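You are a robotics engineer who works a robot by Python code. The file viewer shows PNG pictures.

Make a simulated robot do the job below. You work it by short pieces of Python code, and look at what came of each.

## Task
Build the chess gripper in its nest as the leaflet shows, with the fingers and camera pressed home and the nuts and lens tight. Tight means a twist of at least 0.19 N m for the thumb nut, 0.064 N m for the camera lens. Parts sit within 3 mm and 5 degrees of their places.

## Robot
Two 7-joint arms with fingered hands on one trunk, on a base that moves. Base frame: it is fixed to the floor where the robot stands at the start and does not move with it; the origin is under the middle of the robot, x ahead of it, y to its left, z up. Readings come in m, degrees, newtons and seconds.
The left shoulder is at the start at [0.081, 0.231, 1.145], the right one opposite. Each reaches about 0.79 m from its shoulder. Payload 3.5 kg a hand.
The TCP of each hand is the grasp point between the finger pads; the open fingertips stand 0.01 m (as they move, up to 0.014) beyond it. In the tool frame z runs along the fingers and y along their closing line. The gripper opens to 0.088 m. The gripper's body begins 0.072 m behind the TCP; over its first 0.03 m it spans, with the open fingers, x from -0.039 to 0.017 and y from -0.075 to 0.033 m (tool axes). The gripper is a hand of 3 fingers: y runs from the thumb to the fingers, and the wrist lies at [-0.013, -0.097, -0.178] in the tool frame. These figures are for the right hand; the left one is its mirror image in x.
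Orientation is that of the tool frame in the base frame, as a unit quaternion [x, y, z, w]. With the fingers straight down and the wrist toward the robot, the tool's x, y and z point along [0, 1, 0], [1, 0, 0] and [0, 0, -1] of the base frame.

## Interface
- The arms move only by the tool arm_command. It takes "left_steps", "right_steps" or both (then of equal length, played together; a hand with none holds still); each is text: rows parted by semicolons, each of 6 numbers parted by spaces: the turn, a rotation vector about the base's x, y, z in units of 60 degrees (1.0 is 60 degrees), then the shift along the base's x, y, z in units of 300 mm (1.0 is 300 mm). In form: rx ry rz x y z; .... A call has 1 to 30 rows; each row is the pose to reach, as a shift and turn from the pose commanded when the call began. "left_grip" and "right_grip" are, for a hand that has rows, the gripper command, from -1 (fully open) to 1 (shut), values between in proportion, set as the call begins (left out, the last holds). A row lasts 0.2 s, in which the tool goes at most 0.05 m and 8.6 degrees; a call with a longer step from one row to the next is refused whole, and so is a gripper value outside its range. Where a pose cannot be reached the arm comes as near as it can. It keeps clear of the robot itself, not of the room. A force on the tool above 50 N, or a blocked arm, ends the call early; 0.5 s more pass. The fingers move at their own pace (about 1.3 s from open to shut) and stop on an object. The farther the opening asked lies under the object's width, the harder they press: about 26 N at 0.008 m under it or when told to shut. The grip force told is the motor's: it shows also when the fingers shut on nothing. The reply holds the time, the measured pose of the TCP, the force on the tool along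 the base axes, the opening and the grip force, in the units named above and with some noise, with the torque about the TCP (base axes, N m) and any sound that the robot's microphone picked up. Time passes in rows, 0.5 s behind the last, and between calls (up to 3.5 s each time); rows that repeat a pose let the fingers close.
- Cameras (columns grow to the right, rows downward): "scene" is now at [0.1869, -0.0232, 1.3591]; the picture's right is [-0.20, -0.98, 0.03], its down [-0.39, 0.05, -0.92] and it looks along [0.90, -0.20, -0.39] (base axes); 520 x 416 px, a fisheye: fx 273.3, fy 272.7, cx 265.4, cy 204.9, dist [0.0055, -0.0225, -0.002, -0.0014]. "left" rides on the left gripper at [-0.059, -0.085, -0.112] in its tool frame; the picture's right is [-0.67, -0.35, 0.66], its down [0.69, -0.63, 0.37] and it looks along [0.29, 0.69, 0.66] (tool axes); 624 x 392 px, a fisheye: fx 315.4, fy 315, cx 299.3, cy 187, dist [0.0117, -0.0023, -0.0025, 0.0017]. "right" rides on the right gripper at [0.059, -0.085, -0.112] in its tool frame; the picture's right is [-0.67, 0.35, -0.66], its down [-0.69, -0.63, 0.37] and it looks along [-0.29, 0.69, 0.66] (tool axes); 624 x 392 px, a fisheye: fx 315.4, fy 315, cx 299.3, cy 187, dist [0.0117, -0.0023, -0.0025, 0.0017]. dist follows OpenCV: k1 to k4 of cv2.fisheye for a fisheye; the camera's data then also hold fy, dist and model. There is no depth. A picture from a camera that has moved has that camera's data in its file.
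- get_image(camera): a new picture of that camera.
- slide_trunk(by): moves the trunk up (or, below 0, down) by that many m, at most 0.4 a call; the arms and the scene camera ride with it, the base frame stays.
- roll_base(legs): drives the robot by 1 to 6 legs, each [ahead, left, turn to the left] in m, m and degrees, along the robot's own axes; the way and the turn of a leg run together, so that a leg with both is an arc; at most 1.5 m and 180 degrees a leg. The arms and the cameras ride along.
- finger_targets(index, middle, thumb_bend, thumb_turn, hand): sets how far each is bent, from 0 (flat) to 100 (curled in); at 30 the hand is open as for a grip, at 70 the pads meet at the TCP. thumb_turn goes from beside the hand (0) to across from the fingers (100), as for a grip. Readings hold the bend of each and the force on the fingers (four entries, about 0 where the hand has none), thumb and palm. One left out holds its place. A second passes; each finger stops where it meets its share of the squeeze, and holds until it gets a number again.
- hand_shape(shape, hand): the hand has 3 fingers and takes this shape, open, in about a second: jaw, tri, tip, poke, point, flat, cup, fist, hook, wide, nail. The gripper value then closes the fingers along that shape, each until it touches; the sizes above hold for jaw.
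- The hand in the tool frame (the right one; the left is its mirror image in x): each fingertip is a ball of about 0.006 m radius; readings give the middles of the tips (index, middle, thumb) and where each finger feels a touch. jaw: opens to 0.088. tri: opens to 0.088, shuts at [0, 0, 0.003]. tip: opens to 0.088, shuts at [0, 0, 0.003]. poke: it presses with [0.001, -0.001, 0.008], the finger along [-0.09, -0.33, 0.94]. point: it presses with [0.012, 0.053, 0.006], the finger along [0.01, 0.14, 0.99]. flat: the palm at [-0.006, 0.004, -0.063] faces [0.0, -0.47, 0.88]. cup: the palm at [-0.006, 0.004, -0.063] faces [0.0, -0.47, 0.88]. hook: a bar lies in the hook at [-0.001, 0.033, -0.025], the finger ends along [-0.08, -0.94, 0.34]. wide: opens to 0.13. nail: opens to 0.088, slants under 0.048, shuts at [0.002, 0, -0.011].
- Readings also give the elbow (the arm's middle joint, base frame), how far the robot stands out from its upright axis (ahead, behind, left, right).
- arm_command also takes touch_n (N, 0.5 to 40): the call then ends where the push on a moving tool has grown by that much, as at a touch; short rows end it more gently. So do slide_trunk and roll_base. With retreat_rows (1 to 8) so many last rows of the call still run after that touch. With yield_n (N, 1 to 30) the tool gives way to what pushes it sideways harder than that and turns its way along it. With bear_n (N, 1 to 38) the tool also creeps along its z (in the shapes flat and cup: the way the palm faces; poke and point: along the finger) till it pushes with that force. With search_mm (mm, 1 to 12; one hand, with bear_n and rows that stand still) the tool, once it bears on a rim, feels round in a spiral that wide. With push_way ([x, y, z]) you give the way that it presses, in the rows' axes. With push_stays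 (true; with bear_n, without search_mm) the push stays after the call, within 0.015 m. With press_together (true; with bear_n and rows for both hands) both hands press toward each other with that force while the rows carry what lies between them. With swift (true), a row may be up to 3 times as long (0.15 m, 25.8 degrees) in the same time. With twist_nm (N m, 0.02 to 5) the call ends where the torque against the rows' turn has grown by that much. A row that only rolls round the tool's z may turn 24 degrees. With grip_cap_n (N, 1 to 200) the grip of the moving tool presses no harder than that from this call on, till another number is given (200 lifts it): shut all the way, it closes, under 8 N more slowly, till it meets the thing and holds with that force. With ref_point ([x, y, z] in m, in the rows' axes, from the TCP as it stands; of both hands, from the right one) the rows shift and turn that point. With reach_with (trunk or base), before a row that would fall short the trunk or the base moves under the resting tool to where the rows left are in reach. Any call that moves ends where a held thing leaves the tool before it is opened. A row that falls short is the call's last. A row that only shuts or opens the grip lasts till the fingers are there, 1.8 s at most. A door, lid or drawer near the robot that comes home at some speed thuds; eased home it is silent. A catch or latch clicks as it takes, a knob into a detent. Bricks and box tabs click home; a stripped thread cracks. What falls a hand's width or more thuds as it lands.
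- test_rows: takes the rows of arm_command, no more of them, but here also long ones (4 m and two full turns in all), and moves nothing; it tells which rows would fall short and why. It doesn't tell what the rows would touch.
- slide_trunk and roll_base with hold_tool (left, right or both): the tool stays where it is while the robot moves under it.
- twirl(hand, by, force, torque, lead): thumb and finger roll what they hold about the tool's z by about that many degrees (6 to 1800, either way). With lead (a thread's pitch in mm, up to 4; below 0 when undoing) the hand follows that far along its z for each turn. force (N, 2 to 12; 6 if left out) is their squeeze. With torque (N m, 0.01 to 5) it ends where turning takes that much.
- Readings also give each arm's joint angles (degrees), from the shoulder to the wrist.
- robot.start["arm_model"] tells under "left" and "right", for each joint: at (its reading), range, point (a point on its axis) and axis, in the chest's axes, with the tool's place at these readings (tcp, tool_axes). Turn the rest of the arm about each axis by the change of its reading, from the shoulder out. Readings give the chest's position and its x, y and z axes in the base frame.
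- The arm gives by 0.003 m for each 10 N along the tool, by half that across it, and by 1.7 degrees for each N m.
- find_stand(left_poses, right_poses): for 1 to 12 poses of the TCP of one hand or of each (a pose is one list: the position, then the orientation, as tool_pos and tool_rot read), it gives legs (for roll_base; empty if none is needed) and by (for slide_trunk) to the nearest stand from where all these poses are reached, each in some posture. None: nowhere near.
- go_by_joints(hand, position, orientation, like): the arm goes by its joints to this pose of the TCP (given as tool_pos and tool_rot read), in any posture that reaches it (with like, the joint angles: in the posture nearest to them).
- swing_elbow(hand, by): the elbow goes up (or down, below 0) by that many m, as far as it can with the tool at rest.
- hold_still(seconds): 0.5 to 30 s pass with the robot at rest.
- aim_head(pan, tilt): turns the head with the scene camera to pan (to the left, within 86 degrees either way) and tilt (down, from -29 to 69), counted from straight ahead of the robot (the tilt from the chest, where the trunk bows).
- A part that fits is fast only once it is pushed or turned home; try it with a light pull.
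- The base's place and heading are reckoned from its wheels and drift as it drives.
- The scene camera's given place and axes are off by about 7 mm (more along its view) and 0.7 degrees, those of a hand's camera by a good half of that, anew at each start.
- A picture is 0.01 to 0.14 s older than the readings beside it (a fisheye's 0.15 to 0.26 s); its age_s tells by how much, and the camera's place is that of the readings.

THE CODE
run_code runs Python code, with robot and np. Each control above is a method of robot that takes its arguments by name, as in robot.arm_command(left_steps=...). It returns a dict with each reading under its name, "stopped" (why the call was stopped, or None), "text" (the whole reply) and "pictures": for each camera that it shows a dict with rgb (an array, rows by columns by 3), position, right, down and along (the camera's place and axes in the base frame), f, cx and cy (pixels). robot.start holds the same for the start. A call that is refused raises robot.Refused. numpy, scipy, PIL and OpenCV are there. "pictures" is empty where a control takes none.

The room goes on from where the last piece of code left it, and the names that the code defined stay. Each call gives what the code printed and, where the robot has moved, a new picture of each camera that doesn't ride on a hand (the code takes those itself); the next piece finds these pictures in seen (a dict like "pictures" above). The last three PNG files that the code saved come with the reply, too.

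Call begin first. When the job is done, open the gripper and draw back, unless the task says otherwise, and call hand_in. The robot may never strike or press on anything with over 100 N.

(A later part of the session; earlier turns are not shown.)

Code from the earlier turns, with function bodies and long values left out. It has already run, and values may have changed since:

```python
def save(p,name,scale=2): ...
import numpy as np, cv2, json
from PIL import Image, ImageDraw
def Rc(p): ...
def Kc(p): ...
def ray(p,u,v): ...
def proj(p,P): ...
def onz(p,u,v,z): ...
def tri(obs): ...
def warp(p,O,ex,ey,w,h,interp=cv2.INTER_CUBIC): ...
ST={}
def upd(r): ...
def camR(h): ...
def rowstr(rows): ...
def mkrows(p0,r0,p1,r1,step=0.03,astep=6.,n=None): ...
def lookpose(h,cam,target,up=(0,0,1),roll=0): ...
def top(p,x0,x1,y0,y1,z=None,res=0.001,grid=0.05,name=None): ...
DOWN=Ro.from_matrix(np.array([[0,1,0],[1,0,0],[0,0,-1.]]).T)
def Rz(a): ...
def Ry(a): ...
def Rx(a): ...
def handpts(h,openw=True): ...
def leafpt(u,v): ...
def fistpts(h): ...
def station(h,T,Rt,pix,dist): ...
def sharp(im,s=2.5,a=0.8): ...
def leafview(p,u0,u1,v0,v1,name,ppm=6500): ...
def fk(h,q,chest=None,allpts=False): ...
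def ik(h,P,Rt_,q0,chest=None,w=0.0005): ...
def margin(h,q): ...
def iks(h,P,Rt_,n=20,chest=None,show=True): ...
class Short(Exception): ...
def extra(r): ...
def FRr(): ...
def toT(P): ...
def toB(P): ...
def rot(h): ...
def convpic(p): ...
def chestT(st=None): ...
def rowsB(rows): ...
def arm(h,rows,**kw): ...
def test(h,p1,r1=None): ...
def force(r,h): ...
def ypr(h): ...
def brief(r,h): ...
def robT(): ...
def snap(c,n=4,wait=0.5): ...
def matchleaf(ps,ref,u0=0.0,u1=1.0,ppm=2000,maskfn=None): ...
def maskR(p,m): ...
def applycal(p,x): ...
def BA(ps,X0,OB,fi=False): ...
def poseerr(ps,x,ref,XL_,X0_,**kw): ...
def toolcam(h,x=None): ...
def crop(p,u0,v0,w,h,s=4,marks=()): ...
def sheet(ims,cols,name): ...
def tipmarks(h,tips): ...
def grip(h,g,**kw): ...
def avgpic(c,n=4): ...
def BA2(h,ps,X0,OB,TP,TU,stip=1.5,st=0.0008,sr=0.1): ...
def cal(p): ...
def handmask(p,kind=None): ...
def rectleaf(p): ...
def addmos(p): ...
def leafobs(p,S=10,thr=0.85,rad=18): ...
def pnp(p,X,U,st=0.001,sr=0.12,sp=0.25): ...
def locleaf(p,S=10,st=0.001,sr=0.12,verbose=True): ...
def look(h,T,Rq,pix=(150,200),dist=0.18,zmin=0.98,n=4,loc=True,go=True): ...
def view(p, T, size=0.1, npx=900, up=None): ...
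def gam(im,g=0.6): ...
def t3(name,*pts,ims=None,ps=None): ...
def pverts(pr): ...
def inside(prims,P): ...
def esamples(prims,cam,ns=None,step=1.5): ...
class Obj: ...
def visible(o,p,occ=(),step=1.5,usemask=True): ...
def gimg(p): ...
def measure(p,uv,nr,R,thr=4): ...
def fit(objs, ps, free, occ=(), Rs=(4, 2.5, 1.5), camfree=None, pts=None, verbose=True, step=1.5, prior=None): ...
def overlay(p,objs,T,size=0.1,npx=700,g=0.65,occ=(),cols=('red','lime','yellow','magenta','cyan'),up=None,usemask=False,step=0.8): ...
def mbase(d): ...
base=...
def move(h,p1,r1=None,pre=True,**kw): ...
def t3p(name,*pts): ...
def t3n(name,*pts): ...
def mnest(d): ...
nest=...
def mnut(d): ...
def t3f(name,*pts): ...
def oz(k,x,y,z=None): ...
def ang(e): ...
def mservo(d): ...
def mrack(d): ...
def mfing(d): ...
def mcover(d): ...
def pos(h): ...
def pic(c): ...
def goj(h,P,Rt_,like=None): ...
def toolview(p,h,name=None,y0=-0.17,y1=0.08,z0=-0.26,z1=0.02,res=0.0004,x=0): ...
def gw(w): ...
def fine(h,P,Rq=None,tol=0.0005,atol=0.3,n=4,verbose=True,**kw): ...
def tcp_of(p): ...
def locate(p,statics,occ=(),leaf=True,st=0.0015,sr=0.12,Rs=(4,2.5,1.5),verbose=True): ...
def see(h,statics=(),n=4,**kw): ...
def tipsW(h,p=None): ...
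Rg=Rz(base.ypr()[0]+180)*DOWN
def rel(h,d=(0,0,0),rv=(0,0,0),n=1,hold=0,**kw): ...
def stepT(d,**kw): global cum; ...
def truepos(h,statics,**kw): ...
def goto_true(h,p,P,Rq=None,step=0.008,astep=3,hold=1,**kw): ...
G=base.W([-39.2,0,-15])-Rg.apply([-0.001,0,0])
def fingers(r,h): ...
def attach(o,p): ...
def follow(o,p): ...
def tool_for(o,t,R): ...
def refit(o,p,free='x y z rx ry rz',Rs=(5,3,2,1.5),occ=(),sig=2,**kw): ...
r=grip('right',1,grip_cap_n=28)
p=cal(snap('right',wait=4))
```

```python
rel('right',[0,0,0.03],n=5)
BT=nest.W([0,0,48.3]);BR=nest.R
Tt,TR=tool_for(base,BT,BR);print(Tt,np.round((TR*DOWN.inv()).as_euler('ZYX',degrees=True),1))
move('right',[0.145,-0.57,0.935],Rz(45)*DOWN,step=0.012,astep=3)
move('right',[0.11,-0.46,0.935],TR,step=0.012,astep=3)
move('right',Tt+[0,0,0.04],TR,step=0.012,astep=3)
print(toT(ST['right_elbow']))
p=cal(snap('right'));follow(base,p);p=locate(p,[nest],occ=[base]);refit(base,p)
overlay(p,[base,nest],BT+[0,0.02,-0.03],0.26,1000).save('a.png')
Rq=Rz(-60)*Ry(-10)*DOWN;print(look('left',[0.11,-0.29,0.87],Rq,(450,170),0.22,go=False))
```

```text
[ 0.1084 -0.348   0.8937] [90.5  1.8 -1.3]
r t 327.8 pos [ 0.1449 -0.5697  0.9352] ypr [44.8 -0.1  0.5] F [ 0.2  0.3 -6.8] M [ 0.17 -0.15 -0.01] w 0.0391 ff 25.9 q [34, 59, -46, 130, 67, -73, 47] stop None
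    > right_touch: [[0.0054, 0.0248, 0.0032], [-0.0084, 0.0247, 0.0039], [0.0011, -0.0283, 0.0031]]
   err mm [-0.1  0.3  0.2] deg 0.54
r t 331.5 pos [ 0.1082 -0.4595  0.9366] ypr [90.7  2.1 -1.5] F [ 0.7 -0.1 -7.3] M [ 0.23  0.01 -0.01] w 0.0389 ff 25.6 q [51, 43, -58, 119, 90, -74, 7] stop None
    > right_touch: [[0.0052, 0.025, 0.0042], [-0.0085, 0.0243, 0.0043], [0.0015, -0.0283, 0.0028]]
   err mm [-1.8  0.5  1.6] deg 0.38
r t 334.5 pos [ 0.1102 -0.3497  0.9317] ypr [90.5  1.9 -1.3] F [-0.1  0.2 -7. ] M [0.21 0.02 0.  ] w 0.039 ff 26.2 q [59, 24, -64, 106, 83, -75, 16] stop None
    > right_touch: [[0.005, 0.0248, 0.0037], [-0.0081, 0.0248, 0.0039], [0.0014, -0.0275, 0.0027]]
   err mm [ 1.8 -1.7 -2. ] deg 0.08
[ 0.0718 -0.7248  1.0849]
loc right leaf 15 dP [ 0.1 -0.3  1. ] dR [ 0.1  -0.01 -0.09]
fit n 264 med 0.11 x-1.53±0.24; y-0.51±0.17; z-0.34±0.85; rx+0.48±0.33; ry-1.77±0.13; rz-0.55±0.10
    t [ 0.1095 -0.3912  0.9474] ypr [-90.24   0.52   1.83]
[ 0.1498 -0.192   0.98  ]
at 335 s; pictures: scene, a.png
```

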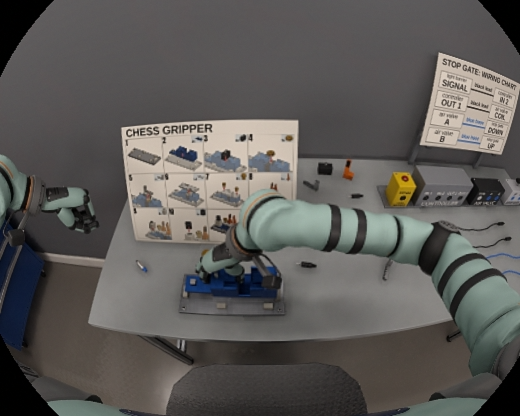

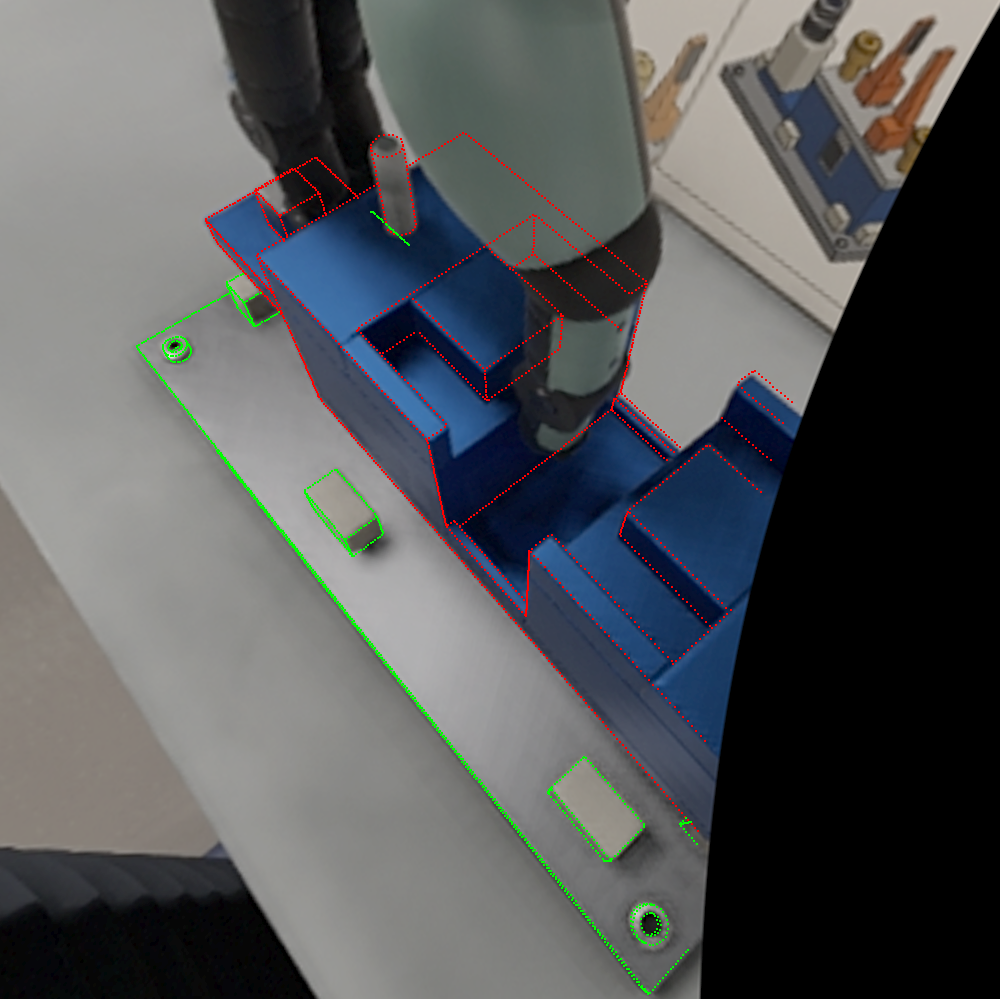

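```python
def handcaps(h,st):
    s=1 if h=='right' else -1;T=np.array(st[h+'_fingertips']);sh=st[h+'_shape'];C=[]
    def P(x,y,z): return np.array([s*x,y,z])
    if sh=='fist':
        return [(P(0.01,-0.022,-0.07),P(0.015,-0.01,-0.035),0.019),(P(0.015,-0.01,-0.035),T[2],0.013),(P(0.01,0.028,-0.063),P(0.008,0.02,-0.022),0.012),(P(-0.012,0.028,-0.063),P(-0.01,0.02,-0.022),0.012),(P(0,0.02,-0.022),P(0,-0.004,-0.025),0.018),(P(0,-0.045,-0.1),P(0,0.025,-0.066),0.024),(P(-0.005,-0.05,-0.12),P(-0.013,-0.097,-0.178),0.042)]
    for i in(0,1):
        t=T[i];mcp=P([0.011,-0.013][i],0.028,-0.063)
        if t[2]<-0.03: pip=P(-0.011,0.022,-0.025);C+=[(mcp,pip,0.009),(pip,P(-0.008,0.002,-0.026),0.008),(P(-0.008,0.002,-0.026),t,0.007)];continue
        pip=np.array([(t[0]+mcp[0])/2,0.034+(t[1]-0.018)*0.5+(0.012 if sh=='nail' else 0),-0.026]);C+=[(mcp,pip,0.0095),(pip,t,0.0085)]
    t=T[2];m=P(0.003,-0.031+(t[1]+0.02)*0.25,-0.04);ip=np.array([t[0],t[1]-0.007 if sh!='nail' else t[1]-0.018,-0.011])
    C+=[(P(0.004,-0.023,-0.072),P(0.004,-0.026,-0.055),0.0155),(P(0.004,-0.026,-0.055),m,0.012),(m,ip,0.009),(ip,t,0.008)]
    C+=[(P(0,-0.045,-0.1),P(0,0.025,-0.066),0.022),(P(-0.005,-0.05,-0.12),P(-0.013,-0.097,-0.178),0.042)]
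    return C
def drawcaps(m,q,caps,T=None):
    for a,b,r in caps:
        for k in np.linspace(0,1,10):
            c=a+(b-a)*k
            if T is not None: c=T[0]+T[1].apply(c)
            d=c-q['position'];D=np.linalg.norm(d)
            if D<r*1.05 or d@q['along']<-0.3*D: continue
            d/=D;e1=np.cross(d,[.3,.5,.8]);e1/=np.linalg.norm(e1);e2=np.cross(d,e1);an=np.arange(16)*np.pi/8
            rr=r*D/np.sqrt(D*D-r*r)
            cv2.fillConvexPoly(m,np.round(proj(q,c+rr*(np.cos(an)[:,None]*e1+np.sin(an)[:,None]*e2))).astype(np.int32),0)
def handmask(p,kind=None):
    if '_m' in p: return p['_m']
    m=np.full(p['rgb'].shape[:2],255,np.uint8); m[:3]=0;m[-3:]=0;m[:,:3]=0;m[:,-3:]=0
    st=p.get('st',ST)
    for h in('left','right'):
        caps=handcaps(h,st)
        if p['cam']==h: drawcaps(m,toolcam(h),caps)
        elif 'T' in p:
            s=1 if h=='right' else -1
            drawcaps(m,p,caps+[(np.array([s*0.02,-0.07,-0.125]),np.array([s*0.062,-0.092,-0.118]),0.018),(np.array([-s*0.013,-0.097,-0.178]),p['T'][h][1].inv().apply(toT(st[h+'_elbow'])-p['T'][h][0]),0.05)],p['T'][h])
    m=cv2.erode(m,np.ones((3,3)));p['_m']=m
    return m
_avg0=avgpic
def avgpic(c,n=4):
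    p=_avg0(c,n);p['T']={h:(pos(h),rot(h)) for h in('left','right')};return p
def showmask(p):
    a=p['rgb'].copy();m=handmask(p);a[(cv2.dilate(m,np.ones((3,3)))>0)&(m==0)]=[255,0,0];return Image.fromarray(a)
def leafxu(p,occ):
    xu=leafobs(p,S=8)
    if len(xu[0]) and occ:
        d=p['position']-xu[0];Q=xu[0][:,None]+d[:,None]*np.linspace(0.05,0.8,120)[None,:,None];k=np.ones(len(d),bool)
        for o in occ: k&=~inside(o.prims(),o.L(Q)).any(1)
        xu=(xu[0][k],xu[1][k])
    return xu
def both(o,statics,h='right',cams=('right','left'),free='x y z rx ry rz',sig=1.5,Rs=(4,2.5,1.5),occ=(),n=4,step=1.2,prior=None):
    upd(robot.hold_still(seconds=0.5))
    ps=[cal(avgpic(c,n)) for c in cams];follow(o,ps[0])
    allo=[o]+list(statics)+list(occ)
    ps=[locate(p,statics,occ=allo,st=0.002) for p in ps];follow(o,ps[0])
    pr={k:sig for k in 'x y z rx ry rz'.split()};pr.update(prior or {})
    fit([o],ps,[free],occ=allo,prior=pr,Rs=Rs,step=step);attach(o,ps[0])
    return ps
move('left',[0.15,-0.17,0.98],Rq,quiet=True)
ps=both(base,[nest])
sheet([showmask(p) for p in ps],2,'b.png')
sheet([overlay(p,[base,nest],BT+[0,0.03,-0.02],0.24,750) for p in ps],2,'a.png')
```

```text
loc right leaf 3 dP [-0.2 -0.1  1.1] dR [ 0.02 -0.02 -0.07]
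loc left leaf 113 dP [0.2 0.8 0.7] dR [-0.1  -0.06 -0.02]
fit n 895 med 0.36 x+0.96±0.08; y+0.17±0.09; z-1.02±0.16; rx+0.28±0.13; ry+0.07±0.10; rz+0.76±0.07
    t [ 0.1103 -0.3908  0.9466] ypr [-89.46   0.72   1.76]
at 337 s; pictures: scene, b.png, a.png
```

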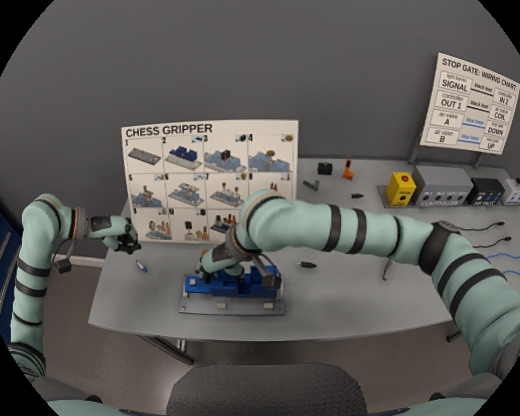

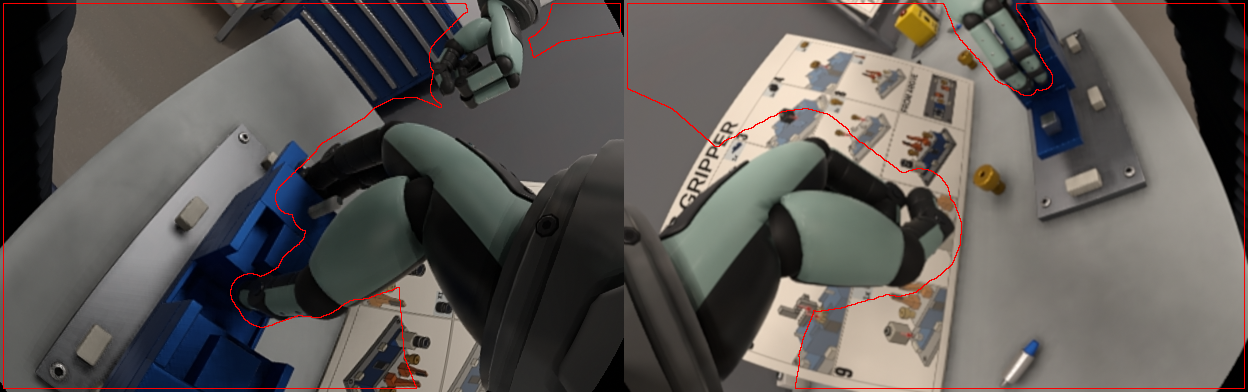

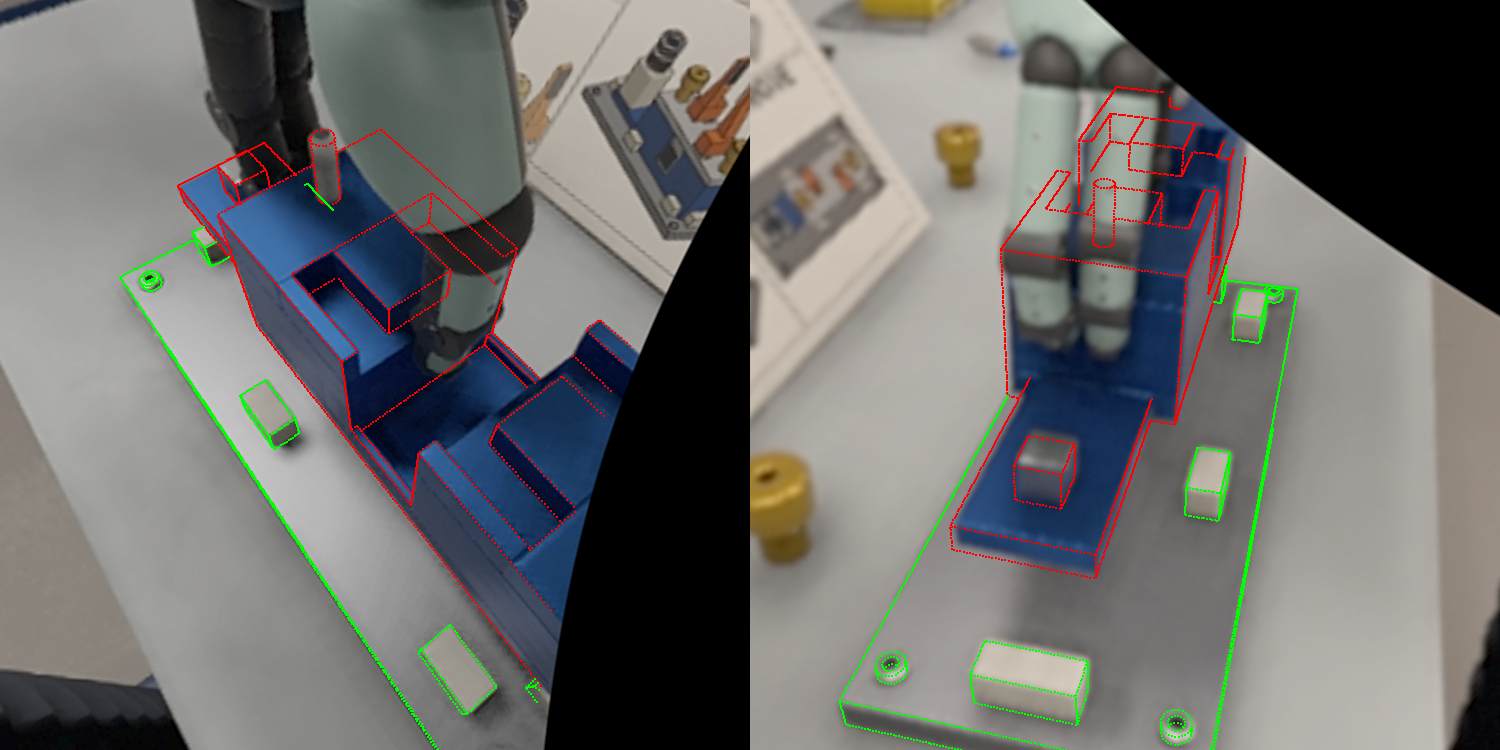

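```python
def both(o,statics,h='right',cams=('right','left'),free='x y z rx ry rz',sig=1.5,Rs=(4,2.5,1.5),occ=(),n=4,step=1.2,prior=None,ps=None):
    if ps is None:
        upd(robot.hold_still(seconds=0.5))
        ps=[cal(avgpic(c,n)) for c in cams];follow(o,ps[0])
        allo=[o]+list(statics)+list(occ)
        ps=[locate(p,statics,occ=allo,st=0.002) for p in ps];follow(o,ps[0])
    allo=[o]+list(statics)+list(occ)
    pr={k:sig for k in 'x y z rx ry rz'.split()};pr.update(prior or {})
    ps=fit([o]+list(statics),ps,[free]+['']*len(statics),occ=occ,prior=pr,Rs=Rs,step=step,camfree=(0.001,0.1),pts=[leafxu(p,allo) for p in ps]);attach(o,ps[0])
    return ps
def err(o,t,R): print('to target mm',np.round((np.asarray(t)-o.t)*1000,1),'deg',np.round((R*o.R.inv()).as_rotvec(degrees=True),2))
def bring(h,o,p,t,R,**kw):
    Tt,TR=tool_for(o,t,R);return goto_true(h,p,Tt,TR,**kw)
ps=both(base,[nest],ps=ps,Rs=(5,4,2.5,1.5));err(base,BT,BR)
bring('right',base,ps[0],BT+[0,0,0.018],BR,step=0.005,astep=1)
ps=both(base,[nest]);err(base,BT,BR)
sheet([overlay(p,[base,nest],BT+[0,0.04,-0.025],0.2,750) for p in ps],2,'a.png')
```

```text
fit n 2985 med 0.4 x+0.05±0.09; y-0.08±0.15; z-0.21±0.22; rx+0.11±0.13; ry-0.17±0.08; rz+0.07±0.05
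    t [ 0.1103 -0.3909  0.9463] ypr [-89.39   0.84   1.94]
    cam [[-0.0, -0.4, 0.0], [0.2, 0.2, -0.2]]
to target mm [ -1.5   2.7 -37.5] deg [-0.85  1.93 -0.25]
loc right leaf 0 dP [-0.4 -0.1 -1.8] dR [ 0.03  0.11 -0.1 ]
loc left leaf 113 dP [-0.6  0.9  0.5] dR [-0.13 -0.13  0.06]
fit n 2327 med 0.53 x+0.48±0.17; y-0.66±0.34; z-1.24±0.25; rx+2.07±0.40; ry+2.14±0.20; rz+0.63±0.13
    t [ 0.1077 -0.3862  0.9339] ypr [-89.29   2.58  -1.77]
    cam [[0.2, 0.0, 0.1], [-0.0, -0.0, -0.1]]
to target mm [  1.1  -1.9 -25. ] deg [-2.57 -1.79 -0.41]
at 339 s; pictures: scene, a.png
```

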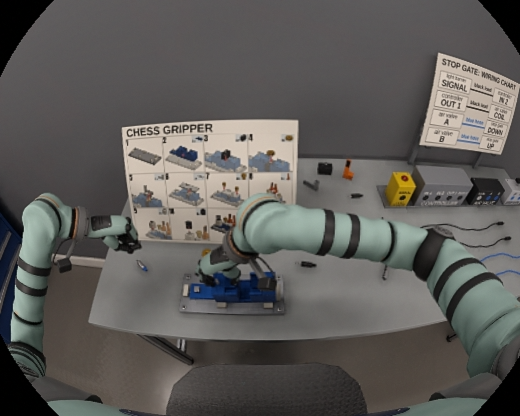

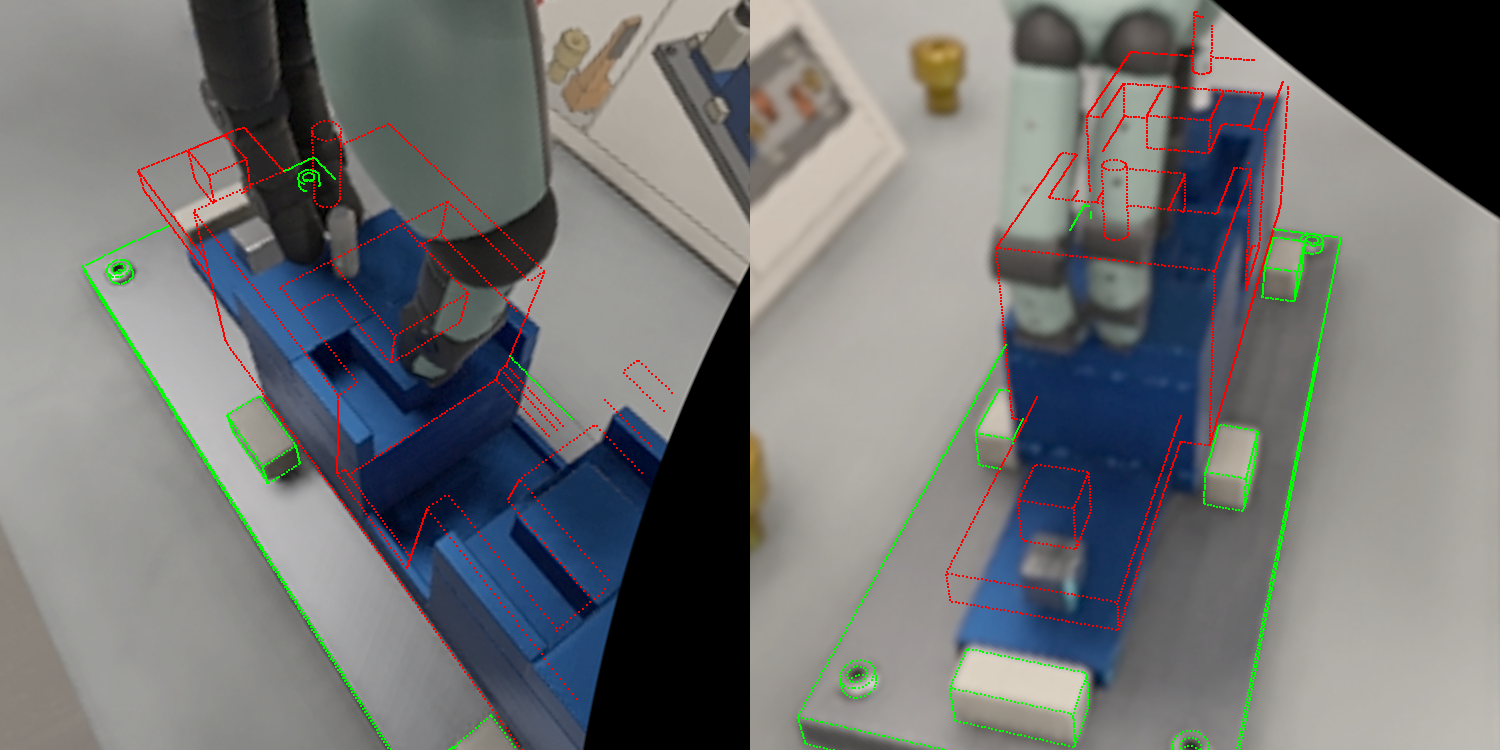

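```python
r=upd(robot.hold_still(seconds=0.5));brief(r,'right');fingers(r,'right')
base.t=BT.copy();base.R=BR
ps=[cal(avgpic(c,4)) for c in('right','left')]
ps=[locate(p,[nest],occ=[base]) for p in ps]
ps=both(base,[nest],ps=ps,Rs=(5,4,2.5,1.5));err(base,BT,BR)
sheet([overlay(p,[base,nest],BT+[0,0.04,-0.025],0.24,750) for p in ps],2,'a.png')
```

```text
r t 339.5 pos [ 0.1063 -0.3439  0.9225] ypr [90.2  2.2  0.1] F [-0.1  3.4 16.3] M [ 0.11 -0.11 -0.04] w 0.0292 ff 25.9 q [57, 22, -64, 104, 83, -75, 15] stop None
    > right_touch: [[0.0048, 0.0229, 0.0099], [-0.0117, 0.0224, 0.0087], [-0.0043, -0.0251, 0.0082]]
   fingers [12.9, 19.0, 0.0, 0.1, 28.2, 0.0] [[0.0041, 0.0215, 0.003], [-0.0085, 0.0239, 0.0033], [-0.0007, -0.022, 0.0018]] [56.0, 54.0, 57.0, 100.0]
loc right leaf 0 dP [-0.2 -0.2 -2. ] dR [-0.    0.13 -0.12]
loc left leaf 113 dP [-0.5  1.   0.5] dR [-0.13 -0.12  0.06]
fit n 2582 med 0.47 x-0.17±0.12; y+0.29±0.16; z-1.20±0.40; rx-0.58±0.20; ry-2.73±0.19; rz-0.08±0.08
    t [ 0.1086 -0.3879  0.9077] ypr [-89.75  -0.6    2.73]
    cam [[0.4, 0.0, -0.1], [-0.0, 0.0, -0.0]]
to target mm [ 0.2 -0.3  1.2] deg [0.58 2.73 0.08]
at 339 s; pictures: scene, a.png
```

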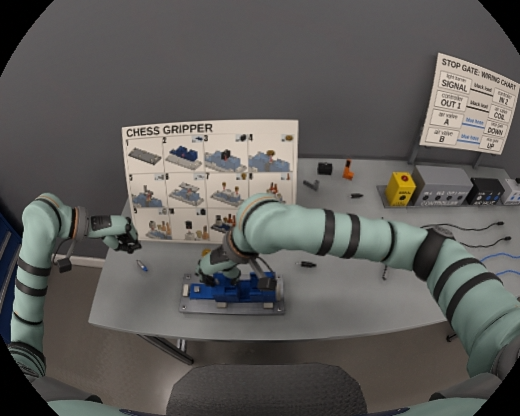

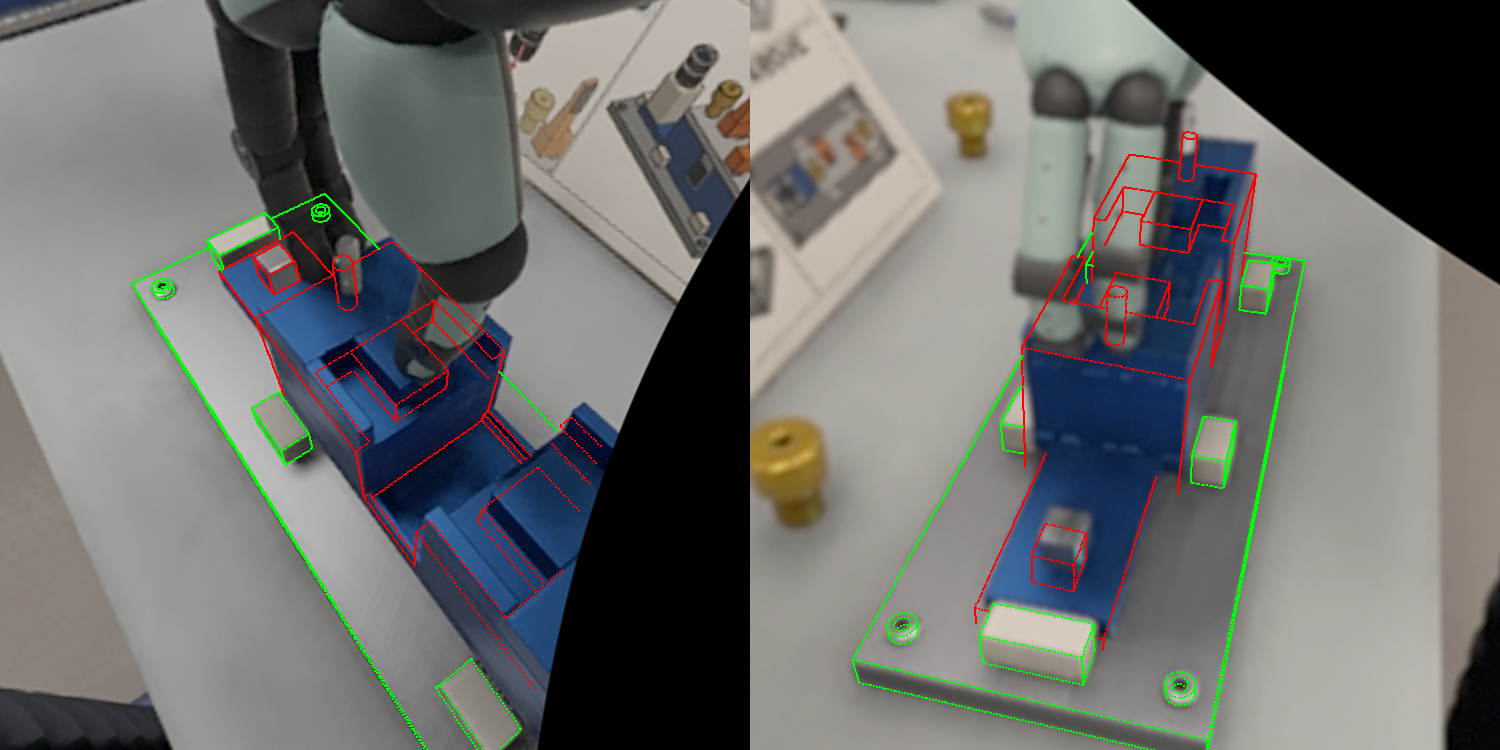

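```python
r=rel('right',[0,0,0.006],n=3,grip=gw(0.034));brief(r,'right')
r=rel('right',[0,0,0.04],n=8);brief(r,'right')
grip('right',gw(0.062))
move('right',[0.15,-0.45,0.985],Rz(75)*DOWN,quiet=True)
upd(robot.hold_still(seconds=0.5))
ps=[cal(avgpic(c,4)) for c in('right','left')]
base.t=BT+[0,-0.003,0.0075];base.R=Rx(-3.4)*BR
ps=[locate(p,[nest],occ=[base]) for p in ps]
ps=both(base,[nest],ps=ps,Rs=(6,5,4,2.5,1.5),sig=3);err(base,BT,BR)
sheet([overlay(p,[base,nest],BT+[0,0.02,-0.025],0.24,750) for p in ps],2,'a.png')
```

```text
r t 340.5 pos [ 0.107  -0.3441  0.9225] ypr [90.3  2.5  0.2] F [-0.5  2.7  6.1] M [-0.03 -0.01  0.06] w 0.0339 ff 0.1 q [58, 22, -64, 104, 84, -76, 15] stop None
    > right_touch: [-, [-0.0101, 0.0242, 0.0091], [0.0009, -0.022, 0.0091]]
r t 342.5 pos [ 0.1078 -0.3466  0.9575] ypr [90.2  2.4  0.3] F [0.1 1.2 0.1] M [-0.02  0.02 -0.01] w 0.0317 ff 0.1 q [62, 24, -62, 107, 88, -78, 19] stop None
loc right leaf 29 dP [ 0.8  0.5 -0.2] dR [ 0.09 -0.16 -0.17]
loc left leaf 115 dP [0.3 1.4 0.4] dR [-0.01 -0.11  0.1 ]
fit n 4467 med 0.4 x+0.28±0.07; y+2.83±0.08; z-0.22±0.10; rx-0.11±0.07; ry-0.23±0.10; rz-0.24±0.04
    t [ 0.1091 -0.3883  0.9161] ypr [-89.91  -3.51   0.21]
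    cam [[0.1, -0.1, 0.1], [-0.1, 0.1, -0.1]]
to target mm [-0.3  0.2 -7.3] deg [3.51 0.22 0.24]
at 345 s; pictures: scene, a.png
```

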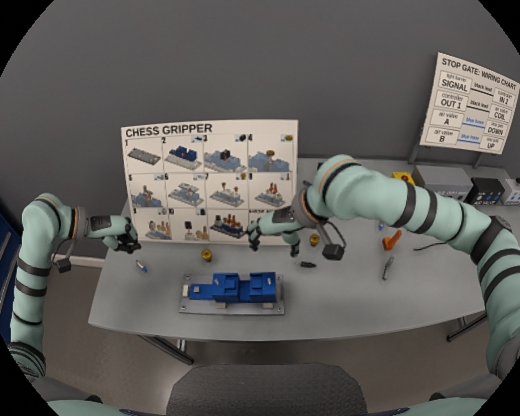

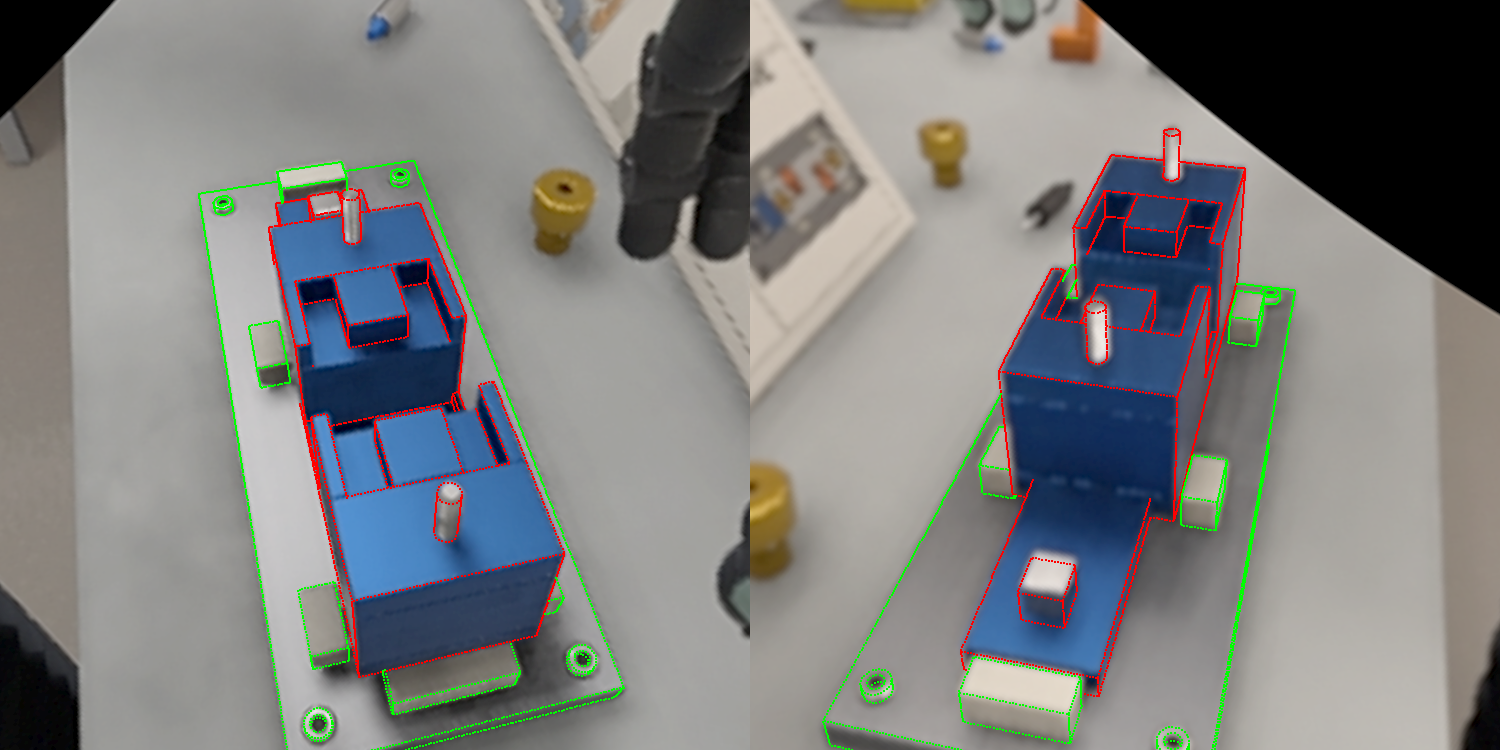

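```python
Rg=Rx(-1.7)*Rz(90.2)*DOWN
G=base.W([39,0,-19])-Rg.apply([-0.0015,0,0])
move('right',G+[0,0,0.045],Rg,quiet=True,step=0.015)
p=see('right',[base,nest]);goto_true('right',p,G+[0,-0.002,0.030],Rg)
p=see('right',[base,nest]);print(np.round(base.L(tipsW('right',p)),1))
r=goto_true('right',p,G,Rg,step=0.005,touch_n=4); brief(r,'right')
p=see('right',[base,nest]);print(np.round(base.L(tipsW('right',p)),1))
pl=see('left',[base,nest])
sheet([overlay(q,[base,nest],G,0.16,700) for q in(p,pl)],2,'a.png')
```

```text
loc right leaf 8 dP [ 0.1 -0.8 -0.6] dR [ 0.05 -0.11 -0.08]
loc right leaf 3 dP [ 0.5  0.1 -0.7] dR [ 0.04 -0.11 -0.12]
[[ 7.5 -6.4  7.3]
 [ 6.1  9.6  8.1]
 [79.9 -0.9  5.8]]
r t 350.2 pos [ 0.1077 -0.4291  0.8994] ypr [90.   1.8  0.7] F [-0.6  0.5  0.7] M [0.02 0.03 0.01] w 0.0646 ff 0.0 q [49, 36, -61, 112, 86, -72, 6] stop None
loc right leaf 0 dP [-0.4  0.7 -0.9] dR [ 0.19 -0.12  0.  ]
[[  3.7  -6.5 -22.8]
 [  2.3   9.5 -22.2]
 [ 76.1  -1.3 -24.2]]
loc left leaf 113 dP [0.2 1.6 0.2] dR [-0.   -0.1   0.09]
at 351 s; pictures: scene, a.png
```

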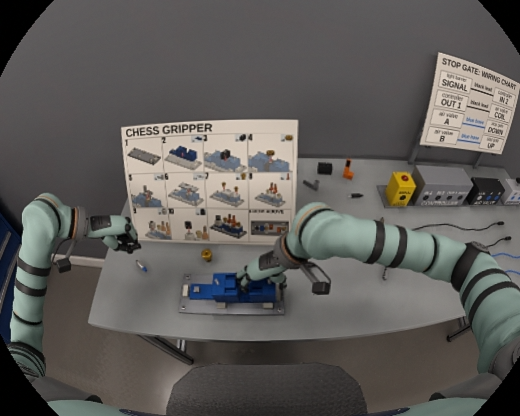

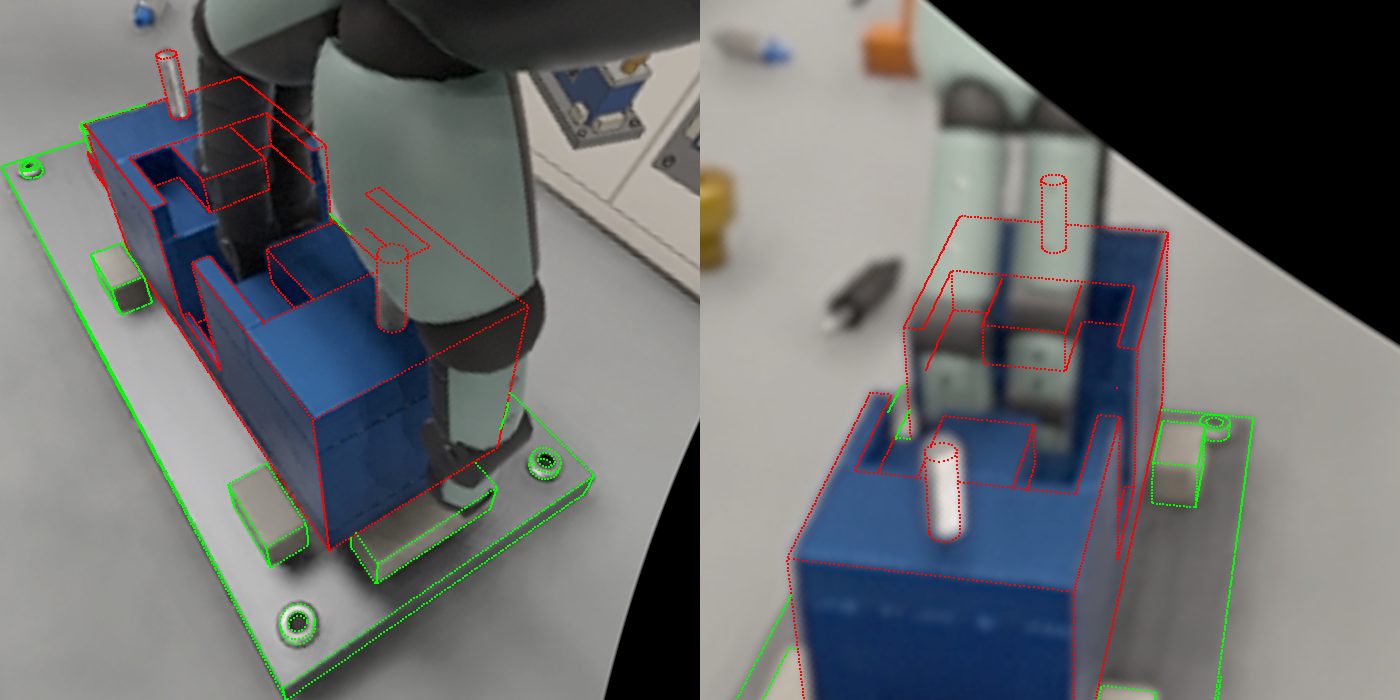

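```python
r=grip('right',1,grip_cap_n=18); brief(r,'right'); fingers(r,'right')
r=rel('right',[0,0.0,0.0015],n=2,hold=2); brief(r,'right')
for i in range(3):
    r=rel('right',[0,0.0012,0],n=2,hold=2); brief(r,'right')
    if force(r,'right')[1]<-5: break
p=see('right',[nest],occ=[base]);pl=see('left',[nest],occ=[base])
base.t+=[0,0.003,0]
ps=both(base,[nest],ps=[p,pl],Rs=(5,4,2.5,1.5),sig=3);err(base,BT,BR)
```

```text
r t 353.2 pos [ 0.1079 -0.4291  0.8994] ypr [90.   1.8  0.5] F [0.2 0.2 0. ] M [-0.04 -0.01  0.01] w 0.0458 ff 18.2 q [49, 36, -61, 112, 86, -72, 6] stop None
    > right_touch: [[0.0051, 0.0273, 0.0023], [-0.0093, 0.0283, 0.0034], [-0.0005, -0.0256, 0.0028]]
   fingers [9.8, 6.4, 0.0, 0.1, 16.3, 0.1] [[0.0051, 0.0311, 0.0027], [-0.0087, 0.0313, 0.0029], [0.0001, -0.0295, 0.0034]] [47.0, 47.0, 51.0, 100.0]
r t 354.1 pos [ 0.1081 -0.4287  0.8997] ypr [89.9  1.9  0.5] F [ 0.1 -0.7 -3.4] M [-0.04 -0.01  0.02] w 0.0457 ff 18.2 q [49, 36, -61, 112, 86, -72, 6] stop None
    > right_touch: [[0.0052, 0.0268, 0.0029], [-0.0087, 0.0276, 0.0026], [0.0001, -0.0251, 0.0031]]
r t 355.0 pos [ 0.1077 -0.4282  0.8988] ypr [90.   1.9  0.7] F [-0.  -0.3 -4.6] M [-0.05 -0.03  0.02] w 0.0457 ff 18.4 q [49, 36, -61, 112, 86, -72, 6] stop None
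    > right_touch: [[0.005, 0.0277, 0.0029], [-0.0097, 0.0271, 0.0034], [0.0005, -0.0255, 0.0032]]
r t 355.9 pos [ 0.1072 -0.4263  0.9007] ypr [90.   1.9  0.7] F [-0.2 -0.8 -4.5] M [-0.08 -0.02 -0.02] w 0.0457 ff 18.0 q [50, 35, -61, 112, 85, -72, 7] stop None
    > right_touch: [[0.0053, 0.0275, 0.0034], [-0.0086, 0.0273, 0.004], [0.0009, -0.0244, 0.0024]]
r t 356.8 pos [ 0.1078 -0.4254  0.9001] ypr [90.   1.9  0.7] F [ 0.1 -0.7 -5.2] M [-0.08  0.01  0.03] w 0.0454 ff 17.8 q [50, 35, -61, 112, 85, -72, 7] stop None
    > right_touch: [[0.0053, 0.0275, 0.0037], [-0.0089, 0.0281, 0.003], [-0.0002, -0.0246, 0.0027]]
loc right leaf 0 dP [ 0.4  0.7 -1.2] dR [-0.01  0.09 -0.  ]
loc left leaf 115 dP [0.4 1.4 0.3] dR [ 0.01 -0.1   0.1 ]
fit n 3267 med 0.39 x+0.26±0.08; y+0.30±0.15; z+0.32±0.15; rx-0.31±0.13; ry+0.29±0.11; rz+0.12±0.05
    t [ 0.1093 -0.385   0.9165] ypr [-89.77  -3.82  -0.08]
    cam [[0.2, -0.3, -0.0], [0.0, 0.2, 0.0]]
to target mm [-0.5 -3.1 -7.6] deg [ 3.82 -0.07  0.12]
at 358 s; pictures: scene
```

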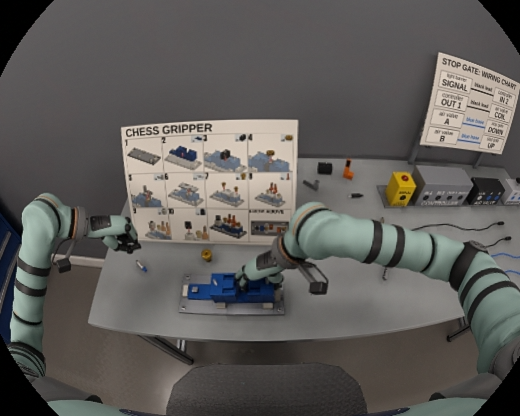

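```python
piv=base.W([-126.6,0,-48.3]);t,R=tcp_of(ps[0]);d=Rx(3.8).apply(t-piv)+piv-t;print(d)
for i in range(5):
    r=rel('right',d/4,[3.8/4,0,0],n=2,hold=2); brief(r,'right')
    if force(r,'right')[2]>0.5: break
p=see('right',[nest],occ=[base]);pl=see('left',[nest],occ=[base]);follow(base,p)
ps=both(base,[nest],ps=[p,pl],Rs=(5,4,2.5,1.5),sig=3);err(base,BT,BR)
sheet([overlay(q,[base,nest],BT+[0,0.0,-0.03],0.22,700) for q in ps],2,'a.png')
```

```text
[ 0.     -0.0022 -0.0109]
r t 358.9 pos [ 0.1082 -0.426   0.8969] ypr [90.1  1.   0.7] F [ 0.2 -1.  -0. ] M [-0.05 -0.01  0.  ] w 0.0455 ff 17.5 q [49, 35, -61, 112, 85, -71, 6] stop None
    > right_touch: [[0.0054, 0.0265, 0.0034], [-0.0091, 0.0268, 0.0033], [0.0001, -0.0252, 0.0029]]
r t 360.3 pos [ 0.1079 -0.4261  0.8951] ypr [90.1  0.2  0.1] F [ 0.1 -1.  -0.3] M [-0.1  -0.03  0.  ] w 0.0455 ff 18.1 q [48, 36, -61, 112, 84, -70, 4] stop None
    > right_touch: [[0.0057, 0.0268, 0.0035], [-0.0091, 0.0274, 0.0027], [0.0007, -0.0251, 0.0037]]
r t 361.2 pos [ 0.1077 -0.4258  0.8936] ypr [89.9 -0.8  0.3] F [ 0.4 -1.9 -0.4] M [-0.07 -0.02 -0.02] w 0.0454 ff 18.1 q [47, 36, -60, 112, 84, -69, 3] stop None
    > right_touch: [[0.0054, 0.0273, 0.0031], [-0.0095, 0.0272, 0.003], [-0.0003, -0.0252, 0.0032]]
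r t 362.1 pos [ 0.1089 -0.4276  0.891 ] ypr [90.  -1.9  0.5] F [ 0.1 -0.3 -0.4] M [-0.1  -0.01 -0.02] w 0.0443 ff 17.8 q [46, 36, -60, 112, 84, -68, 1] stop None
    > right_touch: [[0.0063, 0.027, 0.0035], [-0.0101, 0.0271, 0.0028], [0.0, -0.0244, 0.0031]]
r t 363.6 pos [ 0.1081 -0.4267  0.8889] ypr [90.  -2.7  0.5] F [ 0.5 -0.1 -0.1] M [-0.15  0.02 -0.02] w 0.0443 ff 17.9 q [45, 36, -60, 111, 84, -67, 0] stop None
    > right_touch: [[0.0062, 0.0281, 0.0028], [-0.0106, 0.0283, 0.0029], [0.0, -0.0257, 0.0039]]
loc right leaf 0 dP [-0.3 -1.1 -0.9] dR [ 0.05  0.08 -0.07]
loc left leaf 114 dP [0.5 1.4 0.2] dR [-0.  -0.1  0.1]
fit n 3216 med 0.38 x+0.38±0.08; y+0.81±0.15; z-0.25±0.13; rx-0.77±0.11; ry+0.04±0.12; rz-0.05±0.05
    t [ 0.1089 -0.3875  0.9085] ypr [-89.72  -0.05   0.06]
    cam [[0.1, -0.2, -0.2], [0.0, 0.2, 0.0]]
to target mm [-0.1 -0.7  0.4] deg [0.05 0.06 0.06]
at 365 s; pictures: scene, a.png
```

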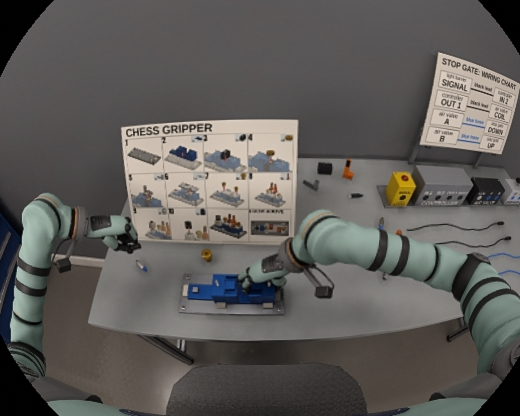

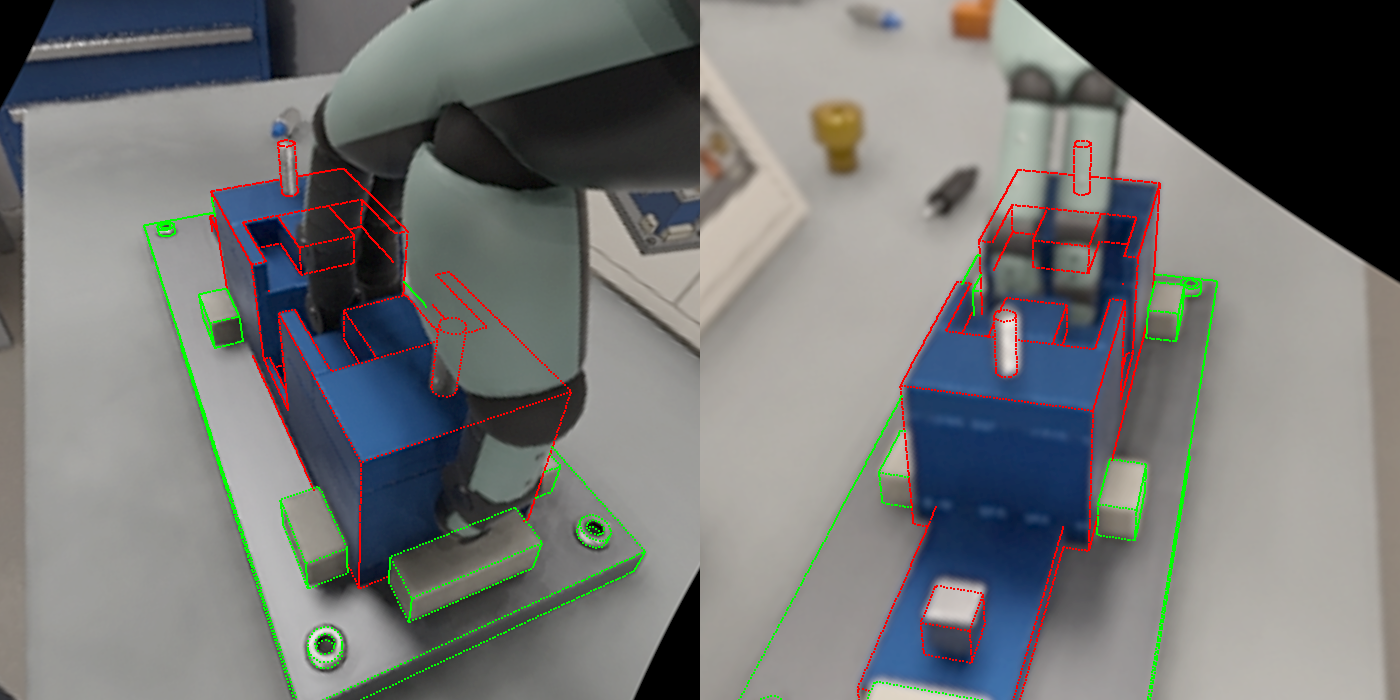

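```python
r=grip('right',gw(0.060)); r=rel('right',[0,0,0.05],n=10,touch_n=6);brief(r,'right')
move('right',[0.15,-0.45,0.985],Rz(75)*DOWN,quiet=True)
base.R=Rz(base.ypr()[0])
BW=[see('right',[nest],occ=[base]),see('left',[nest],occ=[base])]
move('right',[0.17,-0.45,0.985],Rz(25)*DOWN,quiet=True);BW.append(see('right',[nest],occ=[base]))
move('right',[0.20,-0.42,0.985],Rz(45)*Ry(10)*DOWN,quiet=True);BW.append(see('right',[nest],occ=[base]))
BW=fit([base,nest],BW,['x y z rz '+' '.join(k for k in base.d if k not in('H',)),''],camfree=(0.001,0.1),pts=[leafxu(p,[base]) for p in BW],Rs=(2.5,2,1.5),step=1.0,prior={k:0.7 for k in base.d})
print(np.round(nest.L(base.t),2))
sheet([overlay(q,[base,nest],BT+[0,0.03,-0.03],0.22,750) for q in BW[2:]],2,'a.png')
```

```text
r t 368.4 pos [ 0.1078 -0.4267  0.9372] ypr [90.  -2.8  0.5] F [ 0.1  0.1 -0.5] M [ 0.02  0.06 -0.01] w 0.0608 ff 0.2 q [50, 38, -57, 116, 89, -71, 6] stop None
loc right leaf 34 dP [-0.5  0.2  0. ] dR [ 0.13 -0.1  -0.09]
loc left leaf 113 dP [0.3 1.4 0.3] dR [ 0.  -0.1  0.1]
loc right leaf 90 dP [-0.4 -0.   0.5] dR [ 0.03 -0.14 -0.14]
loc right leaf 88 dP [ 1.6  0.9 -0.7] dR [-0.09 -0.13 -0.03]
fit n 10324 med 0.29 x-0.36±0.03; y-0.43±0.05; z+0.65±0.11; rz-0.14±0.02; hw=24.7±0.0; L=64.5±0.1; s=12.7±0.1; c=38.0±0.1; zf=10.2±0.2; tl=126.4±0.2; tw=17.9±0.1; tz=40.6±0.2; zl=35.5±0.3; zs=40.3±0.3; sw=22.6±0.1; cw=20.5±0.0; i0=17.1±0.1; iw=9.2±0.0; iz=-0.0±0.2; st=52.8±0.1; sr=2.1±0.1; sh=18.0±0.2; px=107.9±0.1; pw=5.6±0.1; pz=29.1±0.2
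    t [ 0.1086 -0.3879  0.9091] ypr [-89.86   0.     0.  ]
    cam [[-0.1, -0.1, -0.1], [0.3, 0.2, 0.2], [-0.0, 0.1, -0.0], [-0.2, -0.1, -0.2]]
[-0.28 -0.22 48.59]
at 375 s; pictures: scene, a.png
```

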